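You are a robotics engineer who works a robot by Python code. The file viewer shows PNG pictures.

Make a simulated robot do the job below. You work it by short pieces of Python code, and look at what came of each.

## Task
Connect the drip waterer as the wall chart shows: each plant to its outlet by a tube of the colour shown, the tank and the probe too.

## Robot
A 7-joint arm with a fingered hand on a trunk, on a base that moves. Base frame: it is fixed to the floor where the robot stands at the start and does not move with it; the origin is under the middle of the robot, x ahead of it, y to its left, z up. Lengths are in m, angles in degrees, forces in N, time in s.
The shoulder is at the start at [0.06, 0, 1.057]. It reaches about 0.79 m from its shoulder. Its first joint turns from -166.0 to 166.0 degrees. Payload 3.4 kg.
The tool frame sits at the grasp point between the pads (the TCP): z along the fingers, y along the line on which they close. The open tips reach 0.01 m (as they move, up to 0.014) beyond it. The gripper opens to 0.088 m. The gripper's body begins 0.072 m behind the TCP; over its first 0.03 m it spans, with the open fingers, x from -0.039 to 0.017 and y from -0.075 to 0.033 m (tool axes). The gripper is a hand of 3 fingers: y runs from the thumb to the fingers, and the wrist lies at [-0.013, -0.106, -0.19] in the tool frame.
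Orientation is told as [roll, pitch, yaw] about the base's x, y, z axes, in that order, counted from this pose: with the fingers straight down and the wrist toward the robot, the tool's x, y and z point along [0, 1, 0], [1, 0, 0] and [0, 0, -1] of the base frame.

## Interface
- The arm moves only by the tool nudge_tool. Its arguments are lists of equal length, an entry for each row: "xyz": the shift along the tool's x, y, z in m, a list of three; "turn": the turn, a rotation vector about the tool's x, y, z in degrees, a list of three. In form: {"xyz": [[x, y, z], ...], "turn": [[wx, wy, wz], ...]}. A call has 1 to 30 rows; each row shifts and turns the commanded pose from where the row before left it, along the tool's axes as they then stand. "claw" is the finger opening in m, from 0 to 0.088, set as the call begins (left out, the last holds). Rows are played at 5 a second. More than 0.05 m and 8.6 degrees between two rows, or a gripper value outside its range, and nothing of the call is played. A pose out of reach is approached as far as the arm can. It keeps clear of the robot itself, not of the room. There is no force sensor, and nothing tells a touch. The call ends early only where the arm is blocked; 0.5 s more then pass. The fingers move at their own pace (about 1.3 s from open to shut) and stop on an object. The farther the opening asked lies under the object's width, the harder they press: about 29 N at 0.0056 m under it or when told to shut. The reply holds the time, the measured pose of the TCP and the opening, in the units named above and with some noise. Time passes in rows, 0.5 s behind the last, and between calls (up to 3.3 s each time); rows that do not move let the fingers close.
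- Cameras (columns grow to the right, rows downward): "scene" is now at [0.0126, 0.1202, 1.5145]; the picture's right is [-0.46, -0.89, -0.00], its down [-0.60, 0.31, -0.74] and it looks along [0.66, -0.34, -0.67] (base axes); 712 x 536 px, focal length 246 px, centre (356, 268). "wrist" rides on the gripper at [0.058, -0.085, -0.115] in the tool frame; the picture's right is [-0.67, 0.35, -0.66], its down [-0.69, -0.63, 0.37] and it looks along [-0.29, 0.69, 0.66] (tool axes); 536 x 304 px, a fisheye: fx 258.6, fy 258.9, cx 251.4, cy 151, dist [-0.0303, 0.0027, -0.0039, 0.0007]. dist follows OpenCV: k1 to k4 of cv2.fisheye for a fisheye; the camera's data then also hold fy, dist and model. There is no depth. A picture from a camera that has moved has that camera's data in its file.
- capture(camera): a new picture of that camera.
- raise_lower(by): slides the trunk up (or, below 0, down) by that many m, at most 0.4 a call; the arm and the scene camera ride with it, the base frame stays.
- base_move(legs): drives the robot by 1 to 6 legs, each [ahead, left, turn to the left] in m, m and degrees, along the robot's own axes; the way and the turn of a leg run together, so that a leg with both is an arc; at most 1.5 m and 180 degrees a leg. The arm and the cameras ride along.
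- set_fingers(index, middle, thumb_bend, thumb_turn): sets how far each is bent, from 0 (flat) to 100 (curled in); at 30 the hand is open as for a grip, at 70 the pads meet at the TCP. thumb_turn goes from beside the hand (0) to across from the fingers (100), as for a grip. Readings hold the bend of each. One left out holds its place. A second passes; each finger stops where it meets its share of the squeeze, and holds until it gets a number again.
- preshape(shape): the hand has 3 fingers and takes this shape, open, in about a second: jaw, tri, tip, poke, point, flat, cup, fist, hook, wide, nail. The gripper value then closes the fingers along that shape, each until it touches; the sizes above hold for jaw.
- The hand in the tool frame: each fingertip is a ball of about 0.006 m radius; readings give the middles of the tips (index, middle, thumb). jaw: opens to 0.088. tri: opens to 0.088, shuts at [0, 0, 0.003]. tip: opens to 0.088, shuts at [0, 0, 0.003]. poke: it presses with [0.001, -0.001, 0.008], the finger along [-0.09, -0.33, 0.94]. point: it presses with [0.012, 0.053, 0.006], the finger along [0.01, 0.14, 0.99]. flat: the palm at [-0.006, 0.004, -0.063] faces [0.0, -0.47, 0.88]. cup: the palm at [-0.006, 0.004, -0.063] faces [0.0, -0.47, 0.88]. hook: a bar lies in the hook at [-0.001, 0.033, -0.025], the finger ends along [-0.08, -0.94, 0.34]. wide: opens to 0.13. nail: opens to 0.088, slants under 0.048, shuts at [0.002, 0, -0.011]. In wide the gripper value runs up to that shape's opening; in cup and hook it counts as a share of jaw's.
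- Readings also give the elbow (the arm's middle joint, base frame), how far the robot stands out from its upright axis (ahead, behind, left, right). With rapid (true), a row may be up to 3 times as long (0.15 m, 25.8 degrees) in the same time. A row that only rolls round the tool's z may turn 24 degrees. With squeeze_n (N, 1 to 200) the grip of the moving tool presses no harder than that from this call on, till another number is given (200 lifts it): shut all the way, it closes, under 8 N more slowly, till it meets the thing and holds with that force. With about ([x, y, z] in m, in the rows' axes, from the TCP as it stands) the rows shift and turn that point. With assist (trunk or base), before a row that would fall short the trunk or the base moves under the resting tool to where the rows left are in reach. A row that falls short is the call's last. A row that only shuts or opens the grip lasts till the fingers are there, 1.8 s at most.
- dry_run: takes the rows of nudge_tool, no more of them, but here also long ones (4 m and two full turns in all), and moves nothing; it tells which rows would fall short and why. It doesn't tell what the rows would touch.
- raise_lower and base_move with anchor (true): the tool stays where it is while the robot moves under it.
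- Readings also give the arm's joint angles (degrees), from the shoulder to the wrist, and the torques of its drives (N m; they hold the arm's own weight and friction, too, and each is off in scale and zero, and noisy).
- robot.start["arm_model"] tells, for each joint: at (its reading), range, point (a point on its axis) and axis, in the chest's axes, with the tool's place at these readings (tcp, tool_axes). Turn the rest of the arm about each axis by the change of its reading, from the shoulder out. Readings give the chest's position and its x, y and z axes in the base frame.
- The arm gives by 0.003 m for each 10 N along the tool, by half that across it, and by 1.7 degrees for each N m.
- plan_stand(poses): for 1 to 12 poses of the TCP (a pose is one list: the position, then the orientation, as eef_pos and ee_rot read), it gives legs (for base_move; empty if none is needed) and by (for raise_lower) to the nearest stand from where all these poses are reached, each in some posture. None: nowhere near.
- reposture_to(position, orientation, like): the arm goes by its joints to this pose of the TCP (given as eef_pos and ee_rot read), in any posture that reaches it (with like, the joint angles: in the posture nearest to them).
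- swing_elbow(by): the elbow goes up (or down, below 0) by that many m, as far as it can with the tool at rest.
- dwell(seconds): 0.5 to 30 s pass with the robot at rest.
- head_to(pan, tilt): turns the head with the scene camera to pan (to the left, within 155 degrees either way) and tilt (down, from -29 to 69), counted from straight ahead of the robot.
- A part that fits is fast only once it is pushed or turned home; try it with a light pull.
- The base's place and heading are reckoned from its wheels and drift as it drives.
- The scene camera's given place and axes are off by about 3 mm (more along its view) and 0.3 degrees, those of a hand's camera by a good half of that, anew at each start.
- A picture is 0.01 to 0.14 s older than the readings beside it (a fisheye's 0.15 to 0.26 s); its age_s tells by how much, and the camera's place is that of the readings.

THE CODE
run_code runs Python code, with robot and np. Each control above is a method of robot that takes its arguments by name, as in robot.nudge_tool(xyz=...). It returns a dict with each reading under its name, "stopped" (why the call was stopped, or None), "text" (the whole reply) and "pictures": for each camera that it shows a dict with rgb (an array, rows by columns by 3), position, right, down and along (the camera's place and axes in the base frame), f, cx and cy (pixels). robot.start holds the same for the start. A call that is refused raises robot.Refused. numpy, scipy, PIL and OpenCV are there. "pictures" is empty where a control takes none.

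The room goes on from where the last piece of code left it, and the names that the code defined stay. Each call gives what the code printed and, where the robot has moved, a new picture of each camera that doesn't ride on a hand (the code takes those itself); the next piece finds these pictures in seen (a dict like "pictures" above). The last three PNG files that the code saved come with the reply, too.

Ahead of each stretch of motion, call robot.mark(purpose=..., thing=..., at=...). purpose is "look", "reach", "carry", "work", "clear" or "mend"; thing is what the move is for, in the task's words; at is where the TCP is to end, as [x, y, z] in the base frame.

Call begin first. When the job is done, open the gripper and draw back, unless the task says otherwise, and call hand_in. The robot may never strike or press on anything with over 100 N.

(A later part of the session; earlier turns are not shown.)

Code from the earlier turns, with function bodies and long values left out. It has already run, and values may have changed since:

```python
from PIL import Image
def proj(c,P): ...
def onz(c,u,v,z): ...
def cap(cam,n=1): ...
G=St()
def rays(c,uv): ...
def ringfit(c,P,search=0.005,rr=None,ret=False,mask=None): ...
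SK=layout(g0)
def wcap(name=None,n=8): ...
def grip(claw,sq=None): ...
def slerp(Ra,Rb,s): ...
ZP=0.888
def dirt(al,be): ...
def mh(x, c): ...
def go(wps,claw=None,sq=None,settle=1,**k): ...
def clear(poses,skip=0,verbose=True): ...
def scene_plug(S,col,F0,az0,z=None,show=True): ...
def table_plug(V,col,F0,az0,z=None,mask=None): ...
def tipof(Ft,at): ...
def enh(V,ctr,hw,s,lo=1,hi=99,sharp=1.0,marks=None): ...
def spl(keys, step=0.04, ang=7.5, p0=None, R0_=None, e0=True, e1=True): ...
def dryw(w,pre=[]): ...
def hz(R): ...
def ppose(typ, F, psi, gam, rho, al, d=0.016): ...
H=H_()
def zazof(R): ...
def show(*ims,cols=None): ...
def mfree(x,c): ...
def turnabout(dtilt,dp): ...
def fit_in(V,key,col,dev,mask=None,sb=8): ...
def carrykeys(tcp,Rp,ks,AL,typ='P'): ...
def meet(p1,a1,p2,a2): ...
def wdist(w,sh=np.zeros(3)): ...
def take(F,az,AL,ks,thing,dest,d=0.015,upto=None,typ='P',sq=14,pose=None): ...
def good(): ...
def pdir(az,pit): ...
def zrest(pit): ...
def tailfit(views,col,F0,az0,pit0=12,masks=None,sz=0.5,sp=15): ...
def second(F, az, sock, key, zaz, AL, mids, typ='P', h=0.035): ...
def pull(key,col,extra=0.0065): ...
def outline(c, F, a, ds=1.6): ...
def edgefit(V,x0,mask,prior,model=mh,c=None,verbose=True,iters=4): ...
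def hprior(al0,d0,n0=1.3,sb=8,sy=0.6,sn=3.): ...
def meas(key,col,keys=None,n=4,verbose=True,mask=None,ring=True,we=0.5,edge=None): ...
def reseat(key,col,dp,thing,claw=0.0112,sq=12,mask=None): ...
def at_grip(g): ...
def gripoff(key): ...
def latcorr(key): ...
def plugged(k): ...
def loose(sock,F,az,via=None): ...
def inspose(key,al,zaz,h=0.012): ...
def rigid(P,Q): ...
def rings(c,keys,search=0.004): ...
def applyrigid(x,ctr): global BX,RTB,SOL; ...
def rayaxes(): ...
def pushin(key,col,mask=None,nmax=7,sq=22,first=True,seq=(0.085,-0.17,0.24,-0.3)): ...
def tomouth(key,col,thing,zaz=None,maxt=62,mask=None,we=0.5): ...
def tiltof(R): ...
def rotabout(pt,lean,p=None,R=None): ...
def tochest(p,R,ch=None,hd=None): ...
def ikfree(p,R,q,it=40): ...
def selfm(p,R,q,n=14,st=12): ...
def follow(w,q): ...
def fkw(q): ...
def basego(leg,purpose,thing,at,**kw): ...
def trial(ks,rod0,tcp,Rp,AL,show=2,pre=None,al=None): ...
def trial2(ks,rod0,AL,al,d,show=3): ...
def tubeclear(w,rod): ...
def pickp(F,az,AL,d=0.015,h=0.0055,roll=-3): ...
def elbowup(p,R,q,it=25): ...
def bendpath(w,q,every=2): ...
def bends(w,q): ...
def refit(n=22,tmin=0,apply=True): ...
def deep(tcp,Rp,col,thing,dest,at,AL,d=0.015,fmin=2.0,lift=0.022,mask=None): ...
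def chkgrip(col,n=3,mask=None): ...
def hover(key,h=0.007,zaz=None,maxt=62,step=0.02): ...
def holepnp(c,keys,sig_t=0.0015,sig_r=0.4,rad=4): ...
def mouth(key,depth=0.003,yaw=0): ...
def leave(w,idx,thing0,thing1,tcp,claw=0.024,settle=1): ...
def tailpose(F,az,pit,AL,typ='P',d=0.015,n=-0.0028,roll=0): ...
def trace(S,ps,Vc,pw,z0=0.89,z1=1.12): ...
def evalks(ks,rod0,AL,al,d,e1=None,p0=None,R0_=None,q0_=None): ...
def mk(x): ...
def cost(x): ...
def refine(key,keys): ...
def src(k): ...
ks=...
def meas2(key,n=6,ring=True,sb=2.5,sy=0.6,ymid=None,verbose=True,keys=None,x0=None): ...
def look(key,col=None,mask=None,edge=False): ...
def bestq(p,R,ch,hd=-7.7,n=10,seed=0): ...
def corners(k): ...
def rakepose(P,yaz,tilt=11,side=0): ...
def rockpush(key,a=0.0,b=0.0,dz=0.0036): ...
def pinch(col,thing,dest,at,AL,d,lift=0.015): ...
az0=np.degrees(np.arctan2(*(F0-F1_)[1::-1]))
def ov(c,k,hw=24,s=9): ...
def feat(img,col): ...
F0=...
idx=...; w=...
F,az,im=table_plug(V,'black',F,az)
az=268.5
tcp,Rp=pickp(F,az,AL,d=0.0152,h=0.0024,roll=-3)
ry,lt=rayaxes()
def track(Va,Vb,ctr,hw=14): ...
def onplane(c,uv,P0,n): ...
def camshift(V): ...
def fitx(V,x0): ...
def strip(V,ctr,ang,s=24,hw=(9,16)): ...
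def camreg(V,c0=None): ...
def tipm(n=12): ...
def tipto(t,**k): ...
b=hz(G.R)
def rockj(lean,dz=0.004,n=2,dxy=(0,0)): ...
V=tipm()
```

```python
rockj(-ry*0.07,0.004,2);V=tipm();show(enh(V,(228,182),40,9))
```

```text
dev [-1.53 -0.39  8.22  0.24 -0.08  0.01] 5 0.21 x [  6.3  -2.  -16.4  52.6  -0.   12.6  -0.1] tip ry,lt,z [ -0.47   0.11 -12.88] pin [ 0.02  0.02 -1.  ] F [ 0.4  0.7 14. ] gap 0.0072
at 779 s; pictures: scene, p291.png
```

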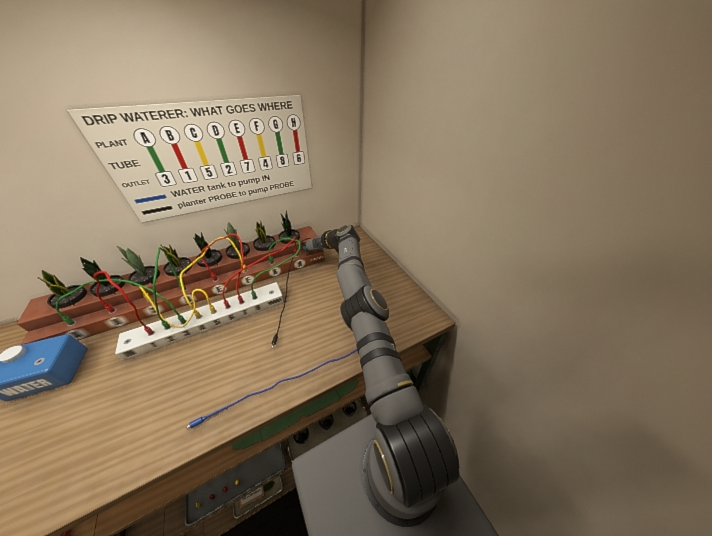

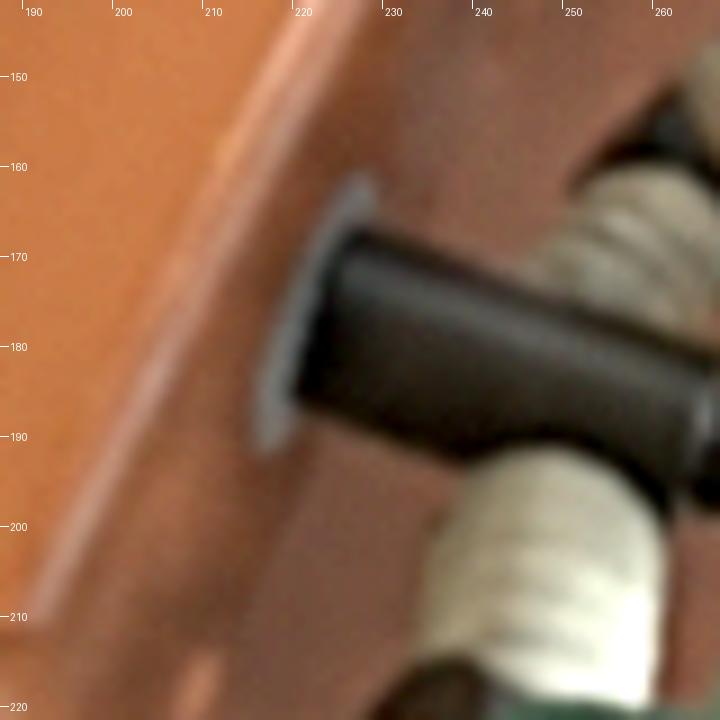

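```python
rockj(ry*0.04,0.003,2);V=tipm();show(enh(V,(228,182),40,9))
```

```text
dev [-0.89  0.02 10.18  0.28 -0.03 -0.13] 5 0.11 x [  6.5  -2.  -16.3  50.7  -0.1  11.5  -0.1] tip ry,lt,z [  1.07  -0.07 -13.18] pin [ 0.09  0.01 -1.  ] F [ 2.7  0.  17.6] gap 0.0072
at 781 s; pictures: scene, p292.png
```

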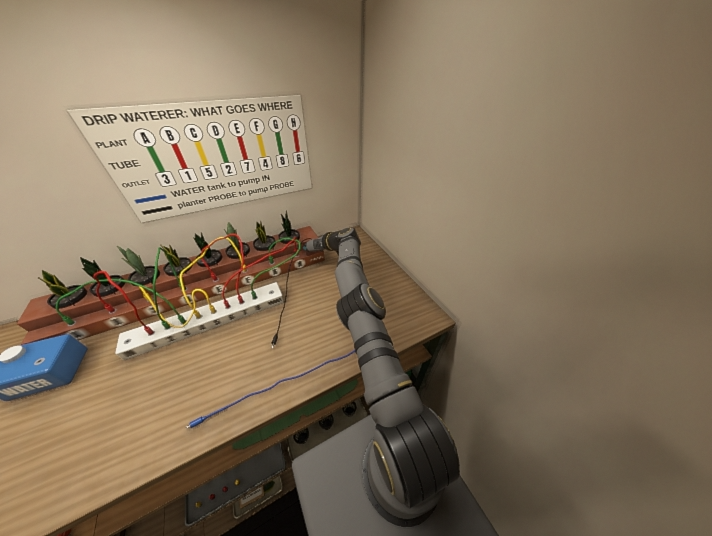

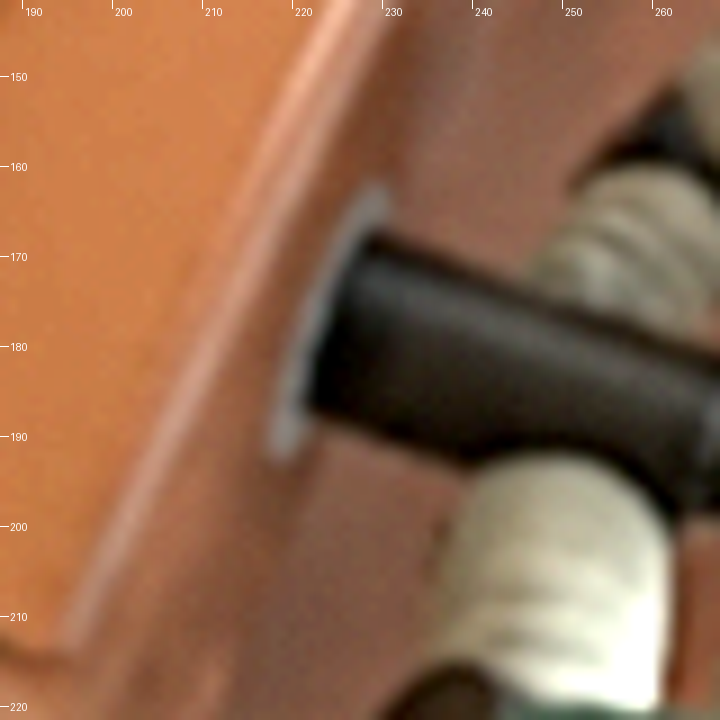

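```python
go([(G.p+[0,0,0.0102+0.0055],None,0.005)],settle=1,quiet=True);V=tipm();show(enh(V,(228,182),40,9),enh(V,proj(H.c,SK['H']),20,18))
```

```text
dev [ 2.68 -2.79 -1.33  0.19 -0.03 -0.08] 5 0.17 x [  7.8  -2.  -15.6  39.3  -0.   10.6   0. ] tip ry,lt,z [ 7.81 -6.3  -8.73] pin [ 0.27 -0.06 -0.96] F [ 5.5 -1.8 -2.1] gap 0.0002
at 782 s; pictures: scene, p293.png
```

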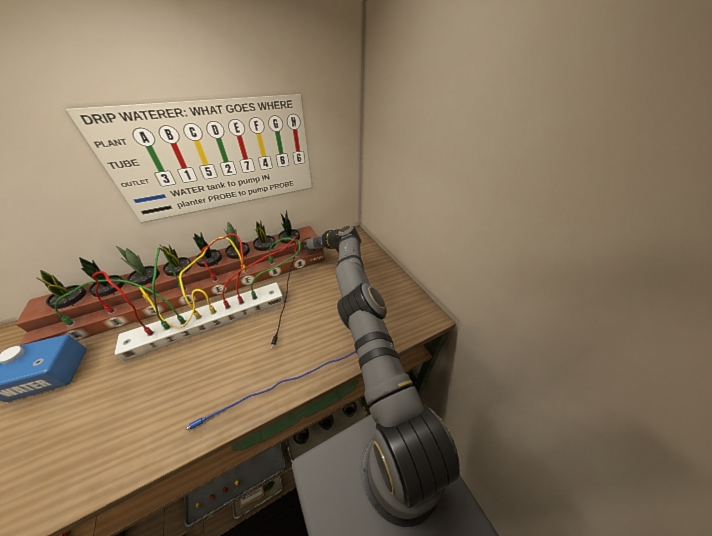

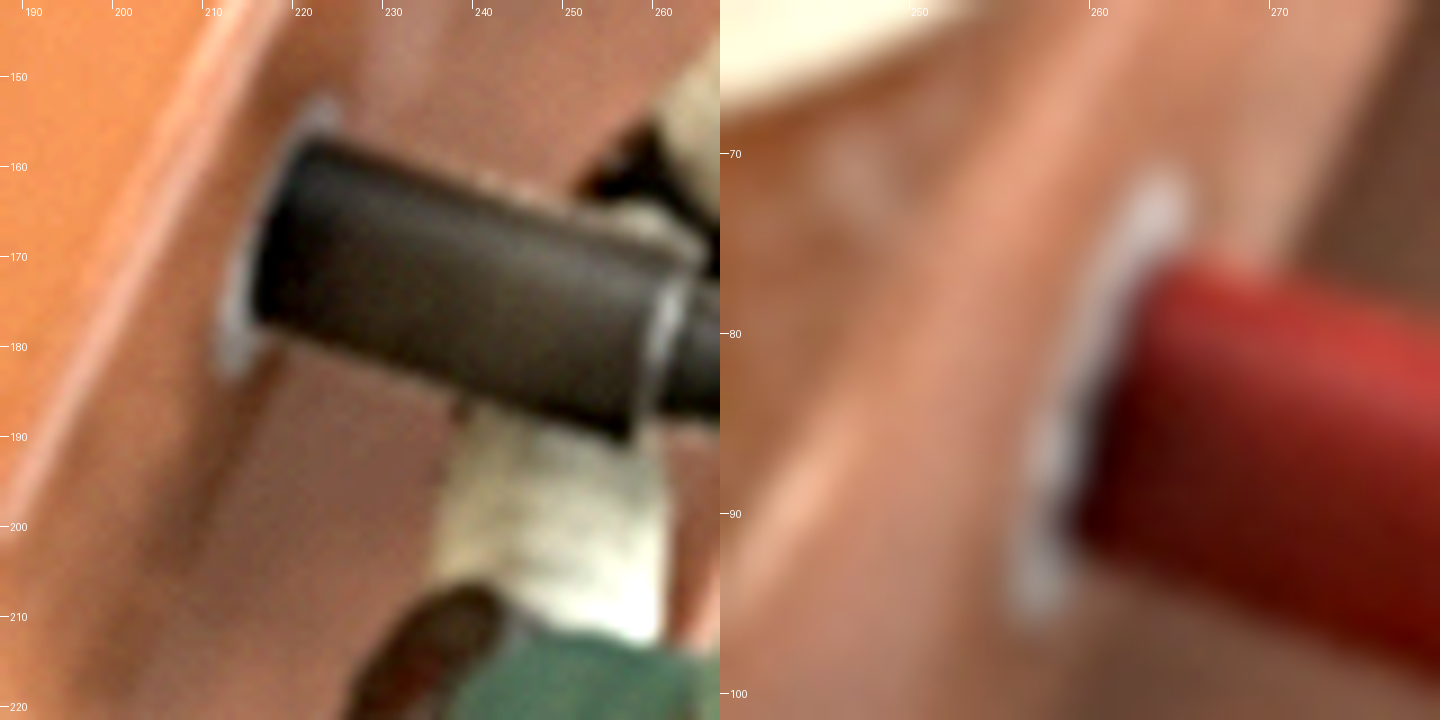

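```python
J=SK['PL']+np.r_[ry*0.0009-lt*0.0004,0.0007+0.013]
p_=dirt(tiltof(G.R),0);nn=np.cross([0,1,0],p_);nn/=np.linalg.norm(nn);nn*=np.sign(nn[2])
pg=J-G.R@(np.array([0.0022,-0.002,-0.011])-nn*0.0008)-np.array([-0.0005,-0.0009,0]);print((pg-G.p)*1e3)
robot.mark(purpose='work',thing='probe jack: light pull to check it',at=pg.tolist())
grip(0.016,8);go([(pg,None,0.005)],settle=1,quiet=True);H.r0=G.r
H.x=np.array([2.4,-2,-11.5,tiltof(G.R),0,13,0]);V=tipm();show(enh(V,(228,182),40,9))
```

```text
[-3.9713  3.7529 -5.5726]
t 783.8 gap 0.0186 tips [[0.0029, 0.0153, -0.0104], [-0.0072, -0.0046, -0.0391], [0.0014, -0.0155, -0.0121]] bend [71.0, 92.0, 50.0, 100.0] dev [-3.2 -3.8  0.6] tq [-2.91, -13.99, -0.52, -5.85, 1.08, -0.06, 0.01]
dev [ 0.35 -0.27  0.71  0.11 -0.    0.01] 5 0.1 x [ 1.4 -2.  -9.9 54.4 -0.2 13.7 -0. ] tip ry,lt,z [  4.62   0.12 -14.26] pin [ 0.03  0.03 -1.  ] F [0. 0. 0.] gap 0.0171
at 785 s; pictures: scene, p294.png
```

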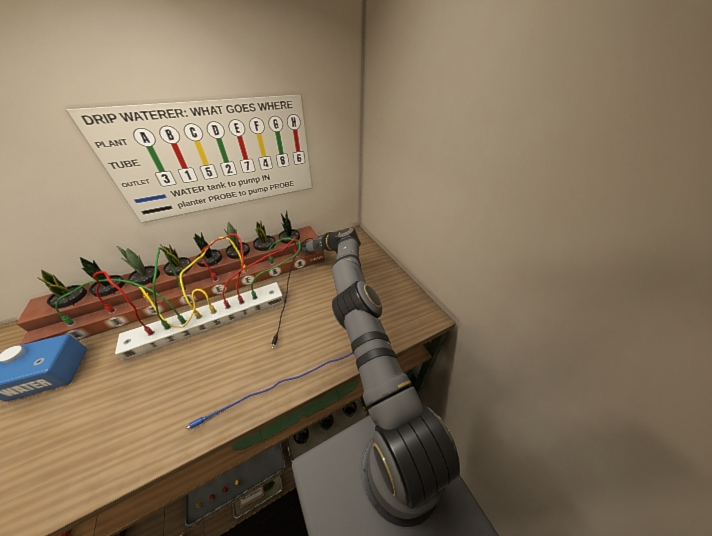

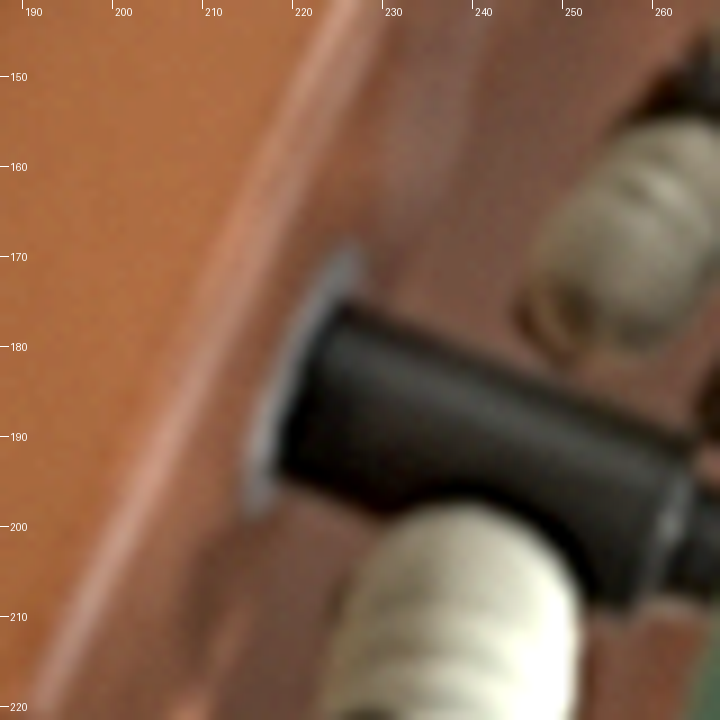

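```python
go([(G.p-G.R[:,1]*0.001+hz(G.R)*0.0005,None,0.005)],claw=0.0,sq=18,settle=3,quiet=True);print(G.r['finger_gap'],G.r['fingertips']);H.r0=G.r
go([(G.p+[0,0,0.0075],None,0.004)],settle=1,quiet=True);V=tipm();show(enh(V,(228,182),40,9))
```

```text
0.0064 [[0.0031, 0.0066, -0.0094], [-0.0081, -0.0015, -0.0439], [0.0016, -0.013, -0.012]]
dev [-0.05 -0.23 -6.06  0.22 -0.01 -0.04] 5 0.09 x [  2.2  -2.  -11.1  54.5  -0.1  14.2  -0. ] tip ry,lt,z [  2.88   0.1  -14.13] pin [ 0.03  0.04 -1.  ] F [ -2.7  -0.1 -11.2] gap 0.0051
at 787 s; pictures: scene, p295.png
```

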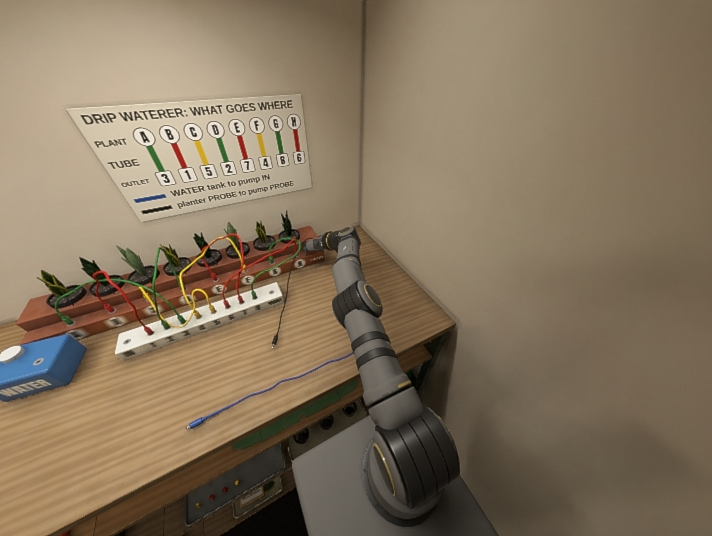

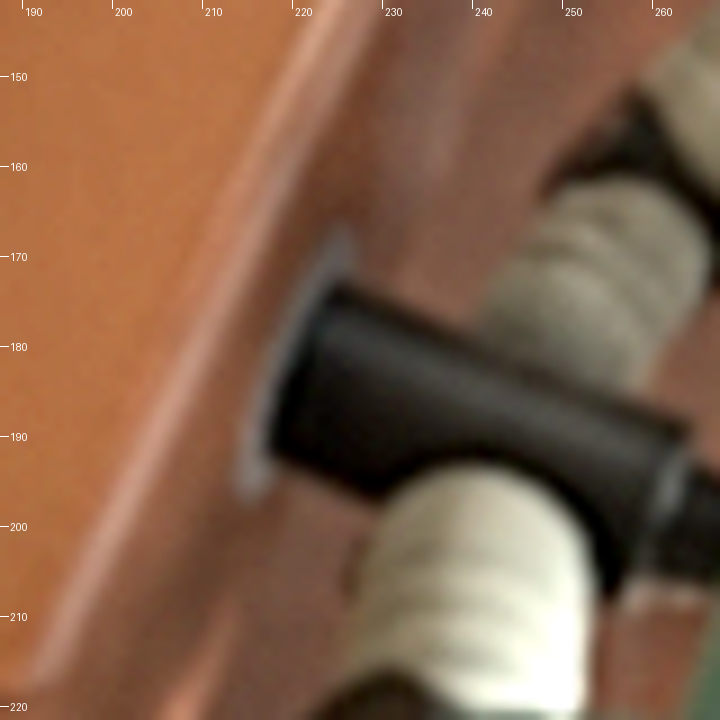

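```python
plugged('PL');S=cap('scene',10)
show(enh(S,(300,290),75,7,sharp=0.7),enh(S,(275,341),14,22))
```

```text
at 787 s; pictures: none, as the robot has not moved
```

```python
show(enh(S,(300,290),75,7,sharp=0.7));show(enh(S,(275,341),14,22))
V=H.V;show(Image.fromarray((255*(V['rgb']/255.)**0.7).astype(np.uint8)).resize((1072,608),Image.BICUBIC))
```

```text
at 787 s; pictures: p297.png, p298.png, p299.png
```

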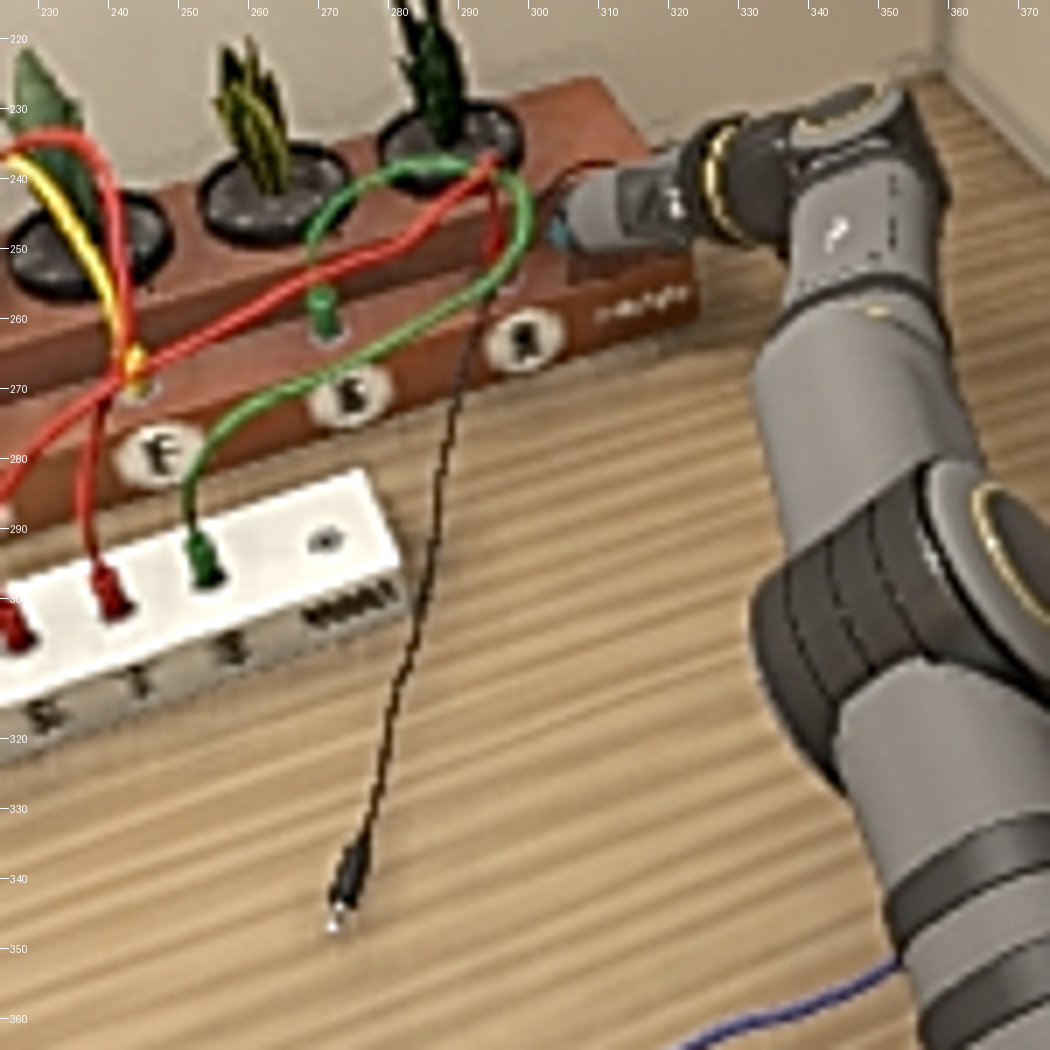

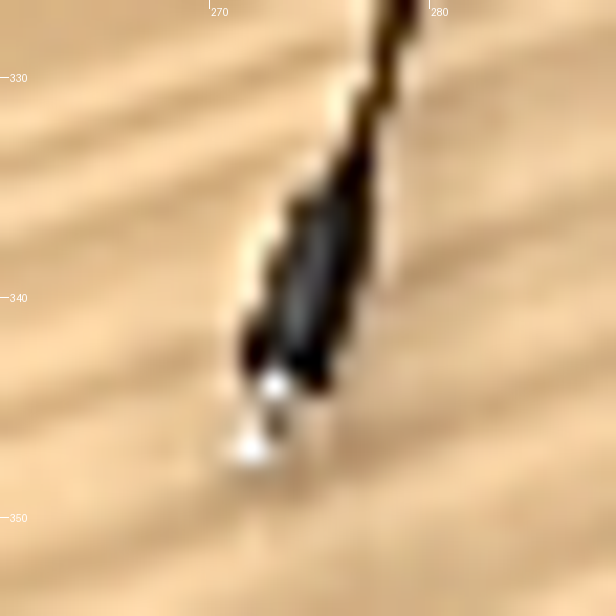

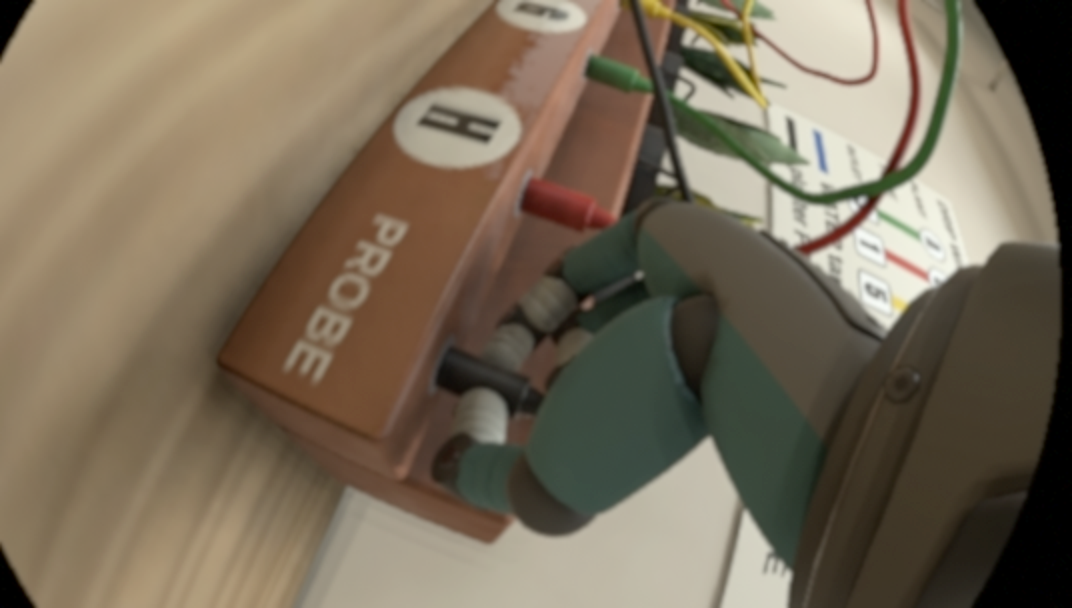

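```python
F0=onz(S,(273,344),ZP);B0=onz(S,(276.3,334),ZP);az0=np.degrees(np.arctan2(*(F0-B0)[[1,0]]));print(F0,az0,np.linalg.norm(F0-B0))
F,az=scene_plug(S,'black',F0,az0);print(F,az)
tcp,Rp=pickp(F,az,62,d=0.016,h=0.003,roll=-3);print(tcp,zazof(Rp),tiltof(Rp))
b=hz(G.R)
ks=[(G.p-b*0.02+[0,0,.006],None,2),(G.p-b*0.065+[0,-0.01,.04],slerp(G.R,Rp,0.1)),(np.array([0.60,-0.60,1.04]),slerp(G.R,Rp,0.4)),(np.array([0.51,-0.46,0.99]),slerp(G.R,Rp,0.8)),(tcp+[0,0,0.04],Rp,1.2)]
w,idx=spl(ks);print(idx,wdist(w).round(2));clear(w);d=dryw(w+[(tcp,Rp,0.05)])
```

```text
Traceback (most recent call last):
  File "code438", line 1, in <module>
    F0=onz(S,(273,344),ZP);B0=onz(S,(276.3,334),ZP);az0=np.degrees(np.arctan2(*(F0-B0)[[1,0]]));print(F0,az0,np.linalg.norm(F0-B0))
TypeError: onz() missing 1 required positional argument: 'z'
at 787 s; pictures: none, as the robot has not moved
```

```python
F0=onz(S,273,344,ZP);B0=onz(S,276.3,334,ZP);az0=np.degrees(np.arctan2(*(F0-B0)[[1,0]]));print(F0,az0,np.linalg.norm(F0-B0))
F,az=scene_plug(S,'black',F0,az0);print(F,az)
tcp,Rp=pickp(F,az,62,d=0.016,h=0.003,roll=-3);print(tcp,zazof(Rp),tiltof(Rp))
b=hz(G.R)
ks=[(G.p-b*0.02+[0,0,.006],None,2),(G.p-b*0.065+[0,-0.01,.04],slerp(G.R,Rp,0.1)),(np.array([0.60,-0.60,1.04]),slerp(G.R,Rp,0.4)),(np.array([0.51,-0.46,0.99]),slerp(G.R,Rp,0.8)),(tcp+[0,0,0.04],Rp,1.2)]
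w,idx=spl(ks);print(idx,wdist(w).round(2));clear(w);d=dryw(w+[(tcp,Rp,0.05)])
```

```text
[ 0.4591 -0.3937  0.888 ] 142.32176228467526 0.0325580306757969
fit [ 458.61 -395.64  143.04] rms 0.57
[ 0.4586 -0.3956  0.888 ] 143.03739145047922
[ 0.4685 -0.4025  0.8746] 148.6588853993258 28.147322117768564
[2, 4, 7, 12, 15] [0.55 0.53 0.52 0.51 0.51 0.51 0.5  0.49 0.48 0.47 0.46 0.46 0.45 0.44 0.44]
clearance mm (row, ball): {'step': (13, 0, 3), 'upper': (15, 0, 2), 'plugH': (11, 0, 4), 'plugPL': (-5, 0, 1)}
16 rows (every 1): every row is in reach
at 787 s; pictures: scene
```

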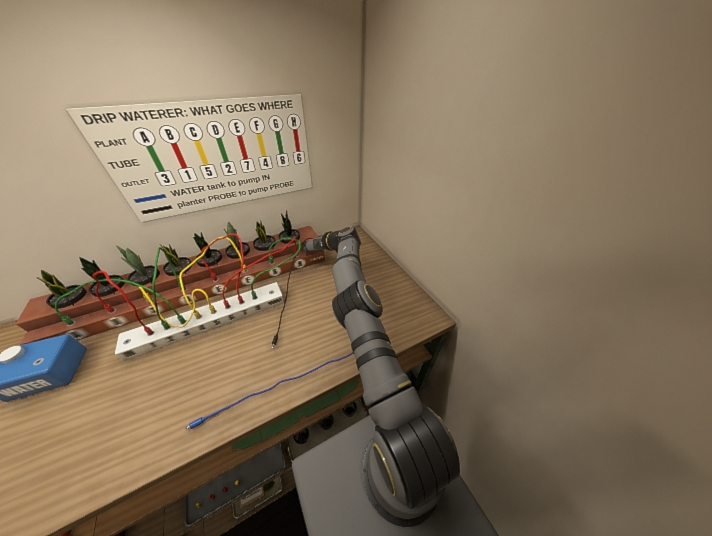

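```python
def isect(c1,u1,c2,u2):
    d1=np.array(rays(c1,np.array(u1,float))).reshape(3);d2=np.array(rays(c2,np.array(u2,float))).reshape(3);t=np.linalg.lstsq(np.stack([d1,-d2],1),c2['position']-c1['position'],rcond=None)[0]
    a,b_=c1['position']+d1*t[0],c2['position']+d2*t[1];return (a+b_)/2,np.linalg.norm(a-b_)
gs=[(270,246),(276,240),(285,237),(294,239),(299,244),(299,250),(293,256),(282,262),(270,268),(258,273),(252,281)]
gw=np.array([(690,115),(740,160),(790,193),(830,200),(880,185),(920,150),(945,100),(955,50),(955,5)])/2
gw=np.array([np.interp(np.linspace(0,8,60),np.arange(9),gw[:,i]) for i in (0,1)]).T
for u in gs:
    r_=[isect(S,u,H.c,v) for v in gw];k=int(np.argmin([x[1] for x in r_]));print(u,r_[k][0].round(3),round(r_[k][1],4),gw[k].round())
ks=[(G.p-b*0.02+[0,0,.004],None,2),(G.p-b*0.07+[0,-0.018,.025],slerp(G.R,Rp,0.08)),(np.array([0.585,-0.625,1.02]),slerp(G.R,Rp,0.35)),(np.array([0.50,-0.48,0.99]),slerp(G.R,Rp,0.8)),(tcp+[0,0,0.04],Rp,1.2)]
w,idx=spl(ks);print(idx,wdist(w).round(2));clear(w);d=dryw(w+[(tcp,Rp,0.05)])
```

```text
(270, 246) [ 0.757 -0.522  0.994] 0.0004 [352.  64.]
(276, 240) [ 0.748 -0.545  1.016] 0.0002 [376.  84.]
(285, 237) [ 0.726 -0.571  1.03 ] 0.0004 [401.  98.]
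(294, 239) [ 0.702 -0.593  1.027] 0.0 [415. 100.]
(299, 244) [ 0.651 -0.589  1.039] 0.0003 [472.  51.]
(299, 250) [ 0.63  -0.579  1.033] 0.0002 [478.   9.]
(293, 256) [ 0.698 -0.579  0.971] 0.0147 [345.  58.]
(282, 262) [ 0.714 -0.545  0.966] 0.041 [345.  58.]
(270, 268) [ 0.627 -0.491  1.047] 0.0663 [478.   2.]
(258, 273) [ 0.627 -0.459  1.057] 0.0853 [478.   2.]
(252, 281) [ 0.622 -0.441  1.056] 0.1099 [478.   2.]
[2, 3, 6, 12, 15] [0.55 0.53 0.51 0.5  0.49 0.48 0.47 0.47 0.47 0.46 0.46 0.45 0.45 0.44 0.44]
clearance mm (row, ball): {'step': (13, 0, 3), 'upper': (15, 0, 2), 'plugH': (11, 0, 4), 'plugPL': (-5, 0, 1)}
16 rows (every 1): every row is in reach
at 787 s; pictures: scene
```

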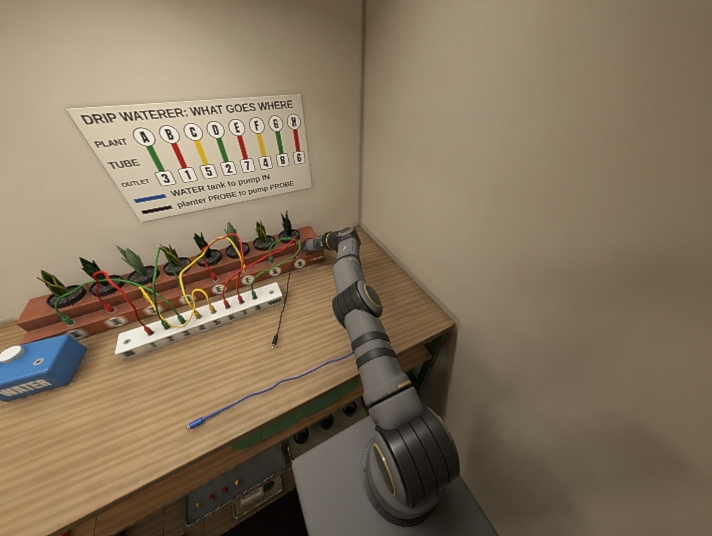

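```python
ks=[(G.p-b*0.02+[0,0,.002],None,2),(G.p-b*0.07+[0,-0.02,.022],slerp(G.R,Rp,0.06)),(np.array([0.575,-0.645,1.005]),slerp(G.R,Rp,0.3)),(np.array([0.50,-0.50,0.99]),slerp(G.R,Rp,0.78)),(tcp+[0,0,0.04],Rp,1.2)]
w,idx=spl(ks);clear(w)
r=leave(w,idx,'probe jack in the planter','probe cord\'s other jack',tcp,claw=0.024)
V=wcap();S=cap('scene',6)
F1,az1=scene_plug(S,'black',F,az);print(F1,az1)
F2,az2,im=table_plug(V,'black',F1,az1);print(F2,az2);show(im,enh(S,(290,290),70,4))
```

```text
clearance mm (row, ball): {'step': (12, 0, 3), 'upper': (15, 0, 2), 'plugH': (11, 0, 4), 'plugPL': (-6, 0, 1)}
t 792.9 cmd [ 0.4685 -0.4025  0.9146] dev mm [-1.7 -1.4 -0.9] deg [ 0.1 -0.1 -0.2] gap 0.0246 q [ -37   46  -48   93 -104  -83   94] elb [ 0.24 -0.42  1.22] tq [-0.13, -9.85, -2.83, -4.01, 0.6, -0.23, 0.0] chest z 1.0575
fit [ 458.61 -395.64  143.04] rms 1.82
[ 0.4586 -0.3956  0.888 ] 143.03739145047922
fit [ 462.44 -395.14  146.21] rms 0.98
[ 0.4624 -0.3951  0.888 ] 146.20614857512308
at 793 s; pictures: scene, p300.png
```

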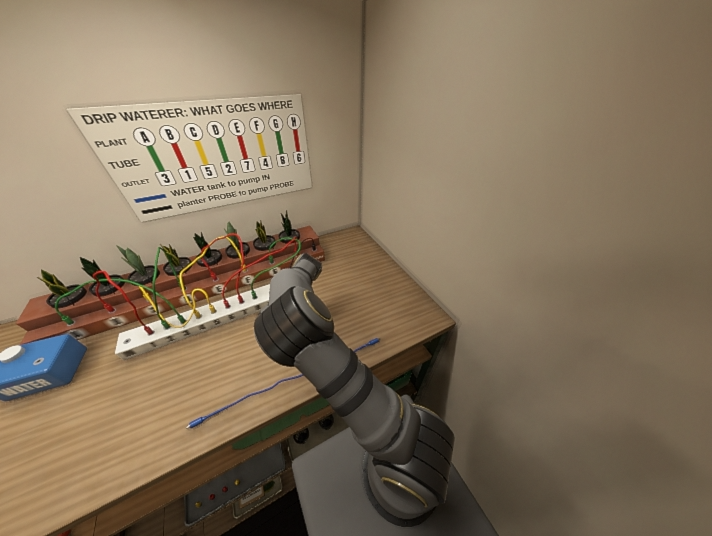

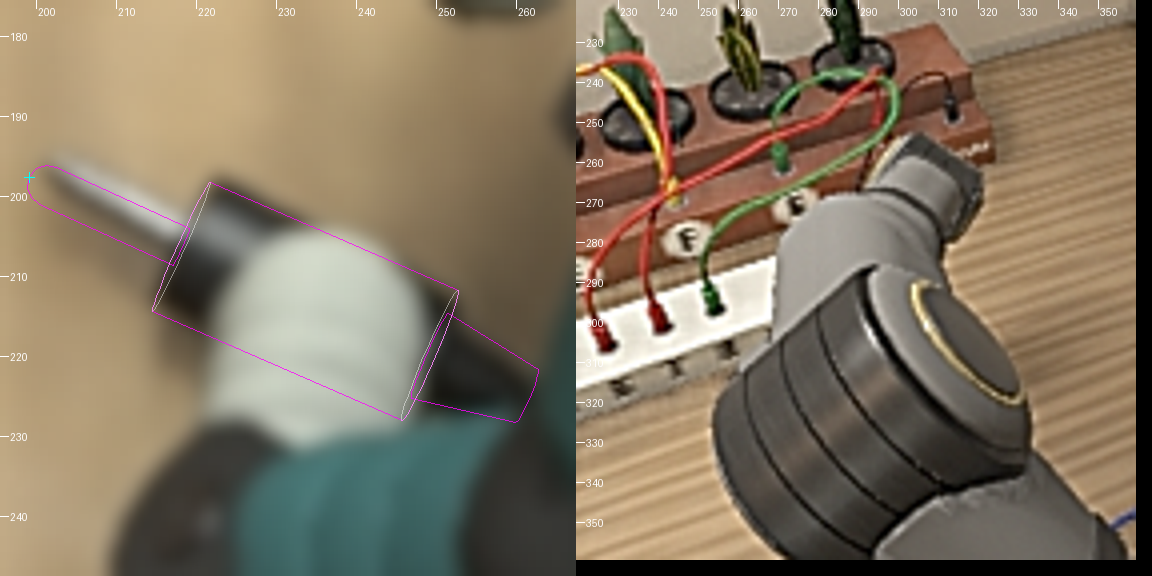

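```python
tcp,Rp=pickp(F2,145,62,d=0.016,h=0.003,roll=-3)
go([(tcp+[0,0,0.018],Rp,0.012)],settle=1);V=wcap()
F3,az3,im=table_plug(V,'black',F2,145);print(F3,az3);show(im,enh(V,(235,200),40,7))
```

```text
t 793.9 cmd [ 0.4726 -0.4017  0.8926] dev mm [-1.2 -1.  -1.8] deg [-0.3 -0.2 -0.2] gap 0.0246 q [ -35   50  -46   90 -103  -83   91] elb [ 0.25 -0.42  1.21] tq [0.09, -10.29, -2.94, -3.82, 0.6, -0.25, 0.0] chest z 1.0575
fit [ 463.49 -397.85  145.03] rms 1.04
[ 0.4635 -0.3978  0.888 ] 145.0325961336661
at 794 s; pictures: scene, p301.png
```

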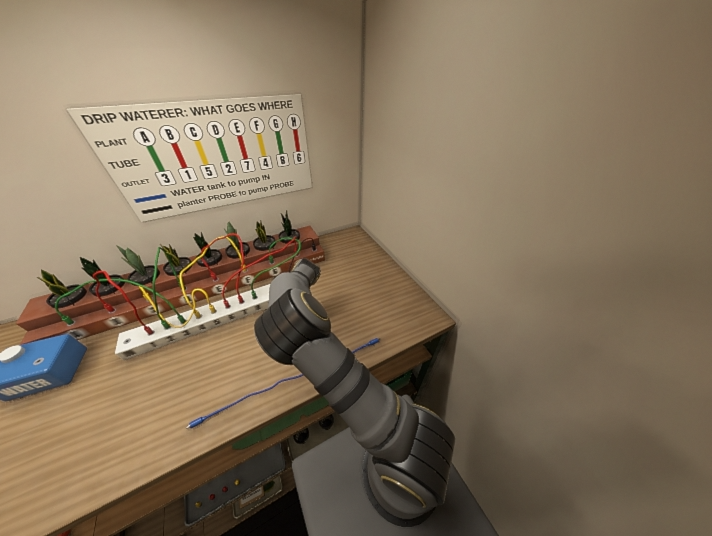

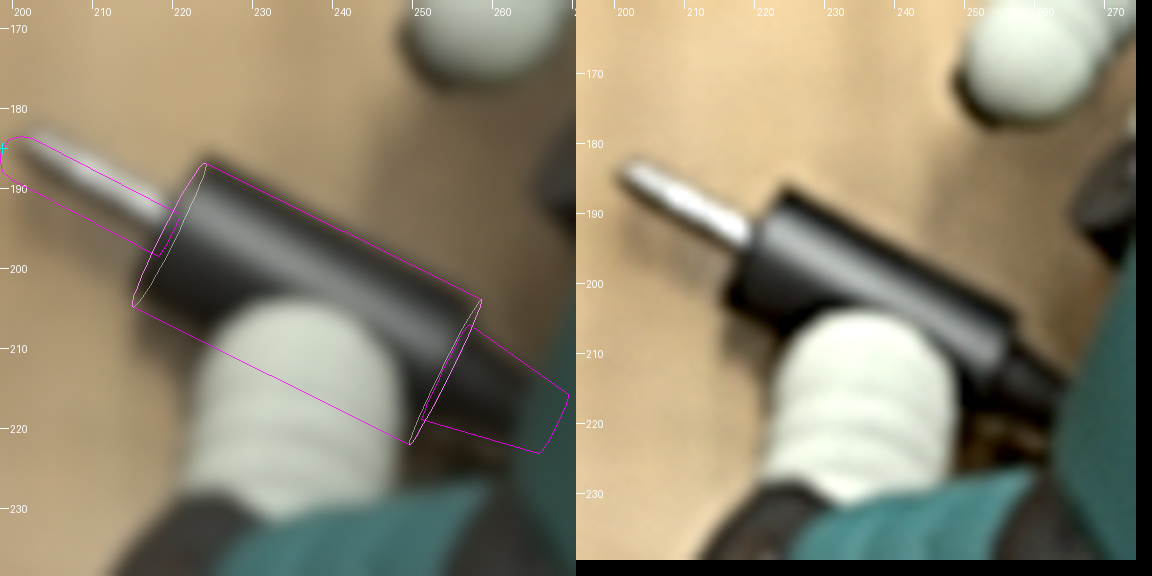

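```python
F=np.array([0.4642,-0.3968,ZP]);az=143
tcp,Rp=pickp(F,az,62,d=0.0165,h=0.0028,roll=-3);print(tcp)
ims=deep(tcp,Rp,'black','probe cord\'s other jack','the pump PROBE socket',SK['PP']+[0,0,0.03],62,d=0.015,fmin=1.5,lift=0.015);show(*ims)
```

```text
[ 0.4745 -0.404   0.8744]
F [3.5 2.4 6.1] dev [ 0.1 -0.9  1.8]
t 796.5 gap 0.0123 tips [[0.0029, 0.009, -0.0115], [-0.007, -0.0028, -0.0423], [0.0022, -0.012, -0.0119]] bend [74.0, 95.0, 50.0, 100.0] dev [-0.5 -0.9  0.1] tq [0.36, -8.07, -3.01, -2.53, -0.58, -0.01, 0.0]
t 797.7 cmd [ 0.4745 -0.404   0.8894] dev mm [-1.  -2.6 -1.9] deg [-0.1 -0.  -0.2] gap 0.0089 q [ -35   50  -46   91 -102  -82   92] elb [ 0.25 -0.42  1.21] tq [-0.39, -10.97, -3.34, -3.98, 0.41, -0.37, 0.08] chest z 1.0575
fit [  2.99  -2.   -12.52  62.32  -1.03  15.02] rms 0.95
n -1.7 pin tip [29.  -2.5  1.1]
at 798 s; pictures: scene, p302.png
```

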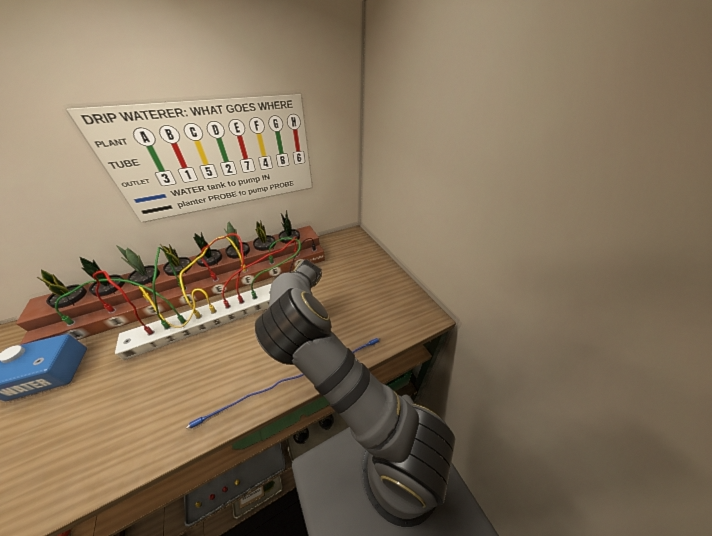

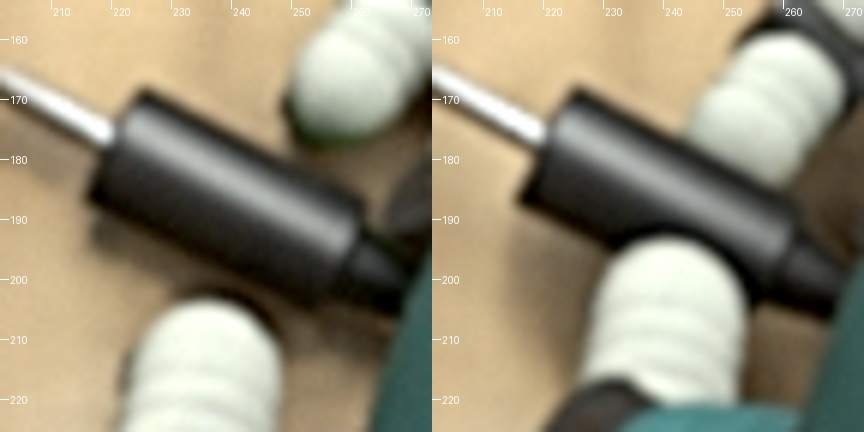

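```python
s=SK['PP'];Fn=G.p+G.R@H.Ft
ks=[(Fn+[0.002,-0.004,0.02],148,10,0),((0.49,-0.425,0.95),168,30,0),((0.54,-0.45,0.962),185,58,0),(s+[-0.03,-0.003,0.04],192,82,0),(s+[0,0,0.028],194,90,0)]
w2,idx2=spl([ppose('P',k[0],*k[1:4],61,d=0.015) for k in ks]);print(idx2,wdist(w2).round(2));clear(w2);d=dryw(w2)
print([np.round((x[0]+x[1]@tipof(H.Ft,H.at)),3).tolist() for x in w2[-7:]])
```

```text
[2, 6, 11, 14, 15] [0.45 0.44 0.44 0.45 0.45 0.45 0.45 0.45 0.45 0.45 0.44 0.44 0.45 0.46 0.46]
clearance mm (row, ball): {'table': (19, 0, 3), 'plug8': (16, 14, 2)}
15 rows (every 1): every row is in reach

[[0.514, -0.446, 0.952], [0.528, -0.451, 0.952], [0.543, -0.456, 0.951], [0.56, -0.46, 0.95], [0.579, -0.463, 0.949], [0.604, -0.462, 0.942], [0.619, -0.46, 0.935]]
at 798 s; pictures: scene
```

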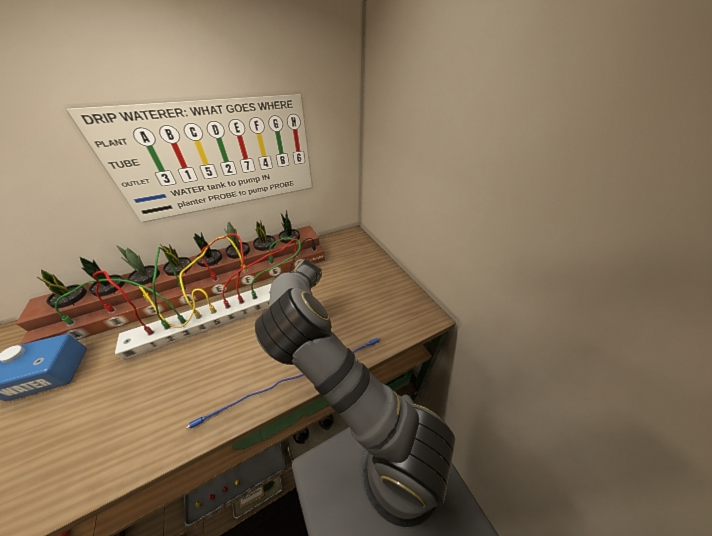

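```python
go(w2,claw=0.0,sq=22,ang=8.5)
H.devp=None;H.ims=[];H.x=np.array([2.6,-2.0,-11.8,62,0,15,0.1]);meas2('PP',n=10,sb=0.8,ymid=-2.0)
V=H.V;show(H.ims[-1],ov(H.c,'PP'),ov(H.c,'8'));show(Image.fromarray((255*(V['rgb']/255.)**0.8).astype(np.uint8)).resize((1072,608),Image.BICUBIC))
```

```text
t 801.4 cmd [ 0.6315 -0.4542  0.961 ] dev mm [-1.8 -1.6 -0.8] deg [-0.2 -0.3 -0.3] gap 0.0074 q [-22  48 -38  87 -75 -75 -12] elb [ 0.26 -0.46  1.21] tq [0.24, -11.39, -2.23, -4.7, 0.96, -0.29, -0.01] chest z 1.0572
pnp [] dev mm/deg [0. 0. 0. 0. 0. 0.] rms px None
pnp [] dev mm/deg [0. 0. 0. 0. 0. 0.] rms px None
al 64.1 be 0.2 d 16.1 n -0.6 y -0.9 dev [-0.9 -0.8  0. ] tip-socket [-4.7 -0.5 12.8] pin [-0.05 -0.01 -1.  ]
at 802 s; pictures: scene, p303.png, p304.png
```

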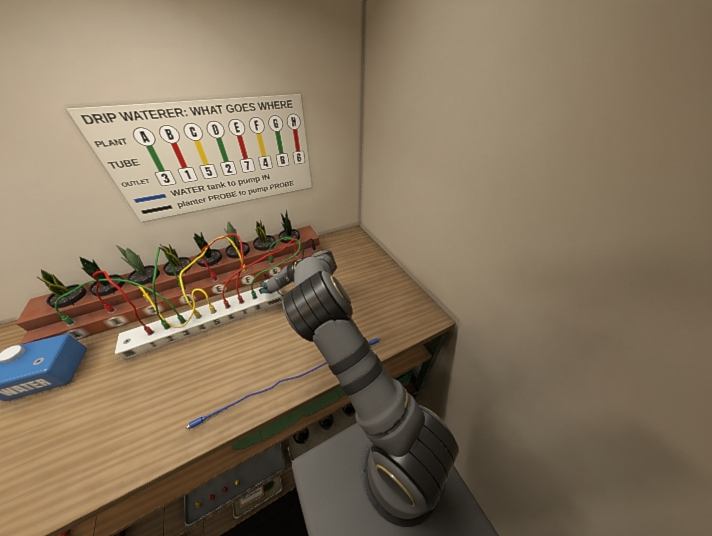

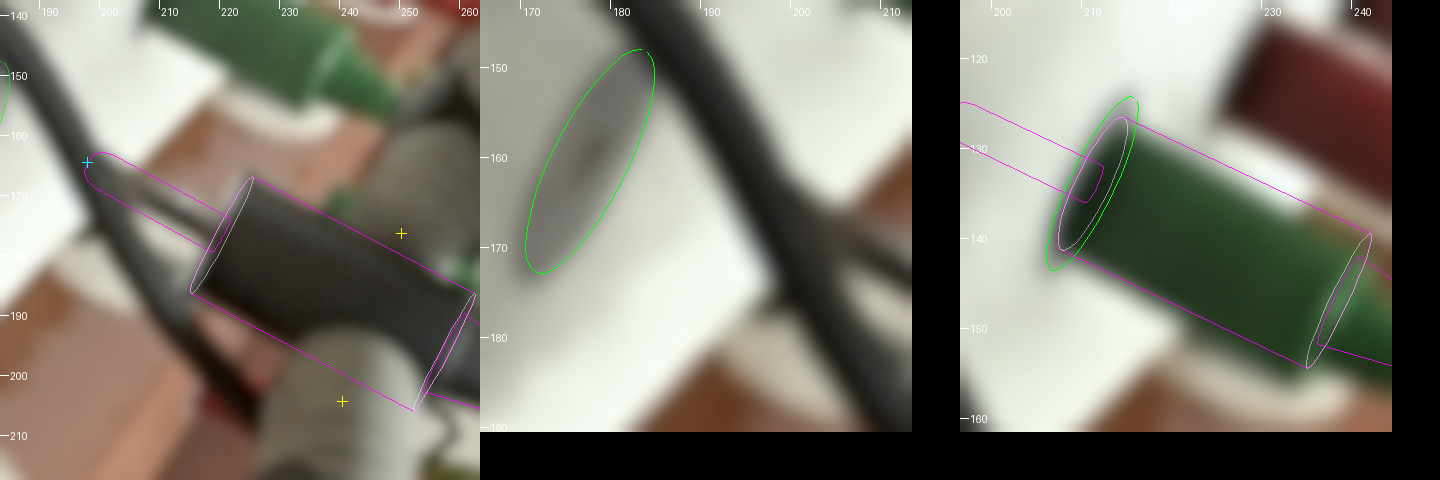

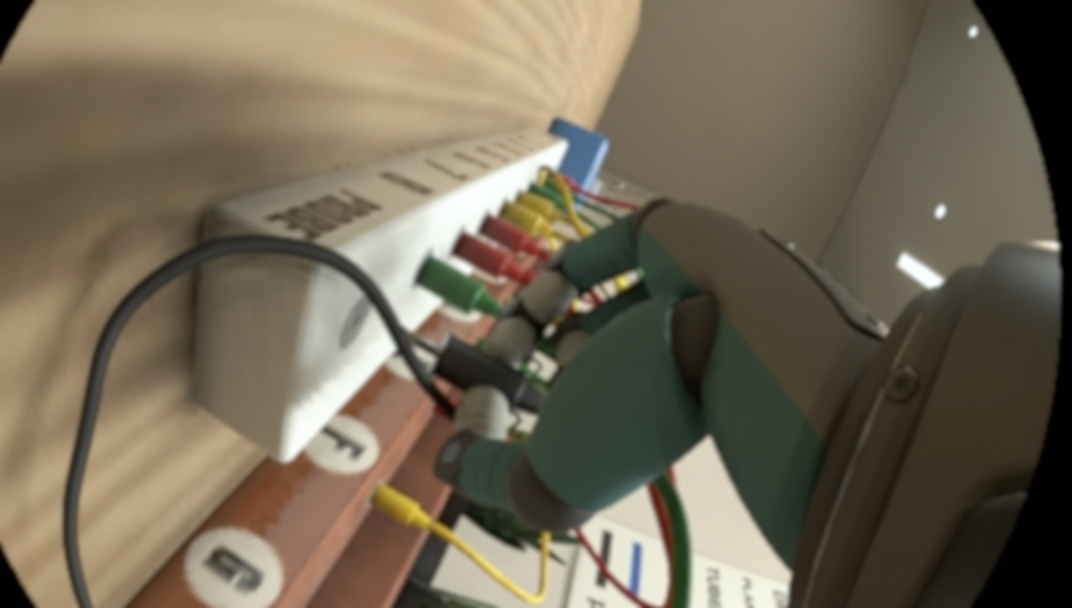

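```python
ry,lt=rayaxes();print(ry,G.r['fingertips'])
x=fitx(H.V,H.x);H.x=x;H.Ft,H.at,_=mh(x,None);print(x.round(1),((H.c['tp']+H.c['tR']@tipof(H.Ft,H.at)-SK['PP'])*1e3).round(1))
print(ringfit(H.c,SK['PP'],0.004,ret=True),SK['PP'])
H.Vh=H.V;H.ch=H.c
H.dev=H.dev-np.r_[ry*0.0012,0];H.maxt=63
hover('PP',h=0.004,maxt=63)
H.devp=None;meas2('PP',n=12,sb=0.6,sy=0.1,ymid=-2.0)
V=H.V;show(H.ims[-1],enh(V,(205,172),30,9),ov(H.c,'8'))
```

```text
[0.6581 0.7529] [[0.0039, 0.009, -0.0111], [-0.0073, -0.0016, -0.0486], [0.0017, -0.0104, -0.0115]]
[  3.1  -2.  -12.9  64.4   0.   15.9  -0.1] [-6.  -2.  13.1]
(array([180.4941, 153.5565]), np.float64(0.1707205152019946), array([ 0.6187, -0.4567,  0.9213]), np.float64(0.009593987063174492)) [ 0.6229 -0.4584  0.9213]
clearance mm (row, ball): {'plug8': (9, 0, 2)}
t 806.1 cmd [ 0.6374 -0.4514  0.9524] dev mm [-2.4 -0.8 -0.7] deg [-0.   0.2 -0.3] gap 0.0074 q [-21  50 -36  86 -73 -75 -15] elb [ 0.26 -0.47  1.2 ] tq [0.4, -11.02, -2.29, -5.16, 0.82, -0.32, 0.01] chest z 1.0572
pnp [] dev mm/deg [0. 0. 0. 0. 0. 0.] rms px None
pnp [] dev mm/deg [0. 0. 0. 0. 0. 0.] rms px None
al 65.6 be -0.3 d 15.8 n -2.1 y -2.0 dev [-1.2 -0.4  0. ] tip-socket [-0.1  1.   4.1] pin [-0.04 -0.02 -1.  ]
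at 807 s; pictures: scene, p305.png
```

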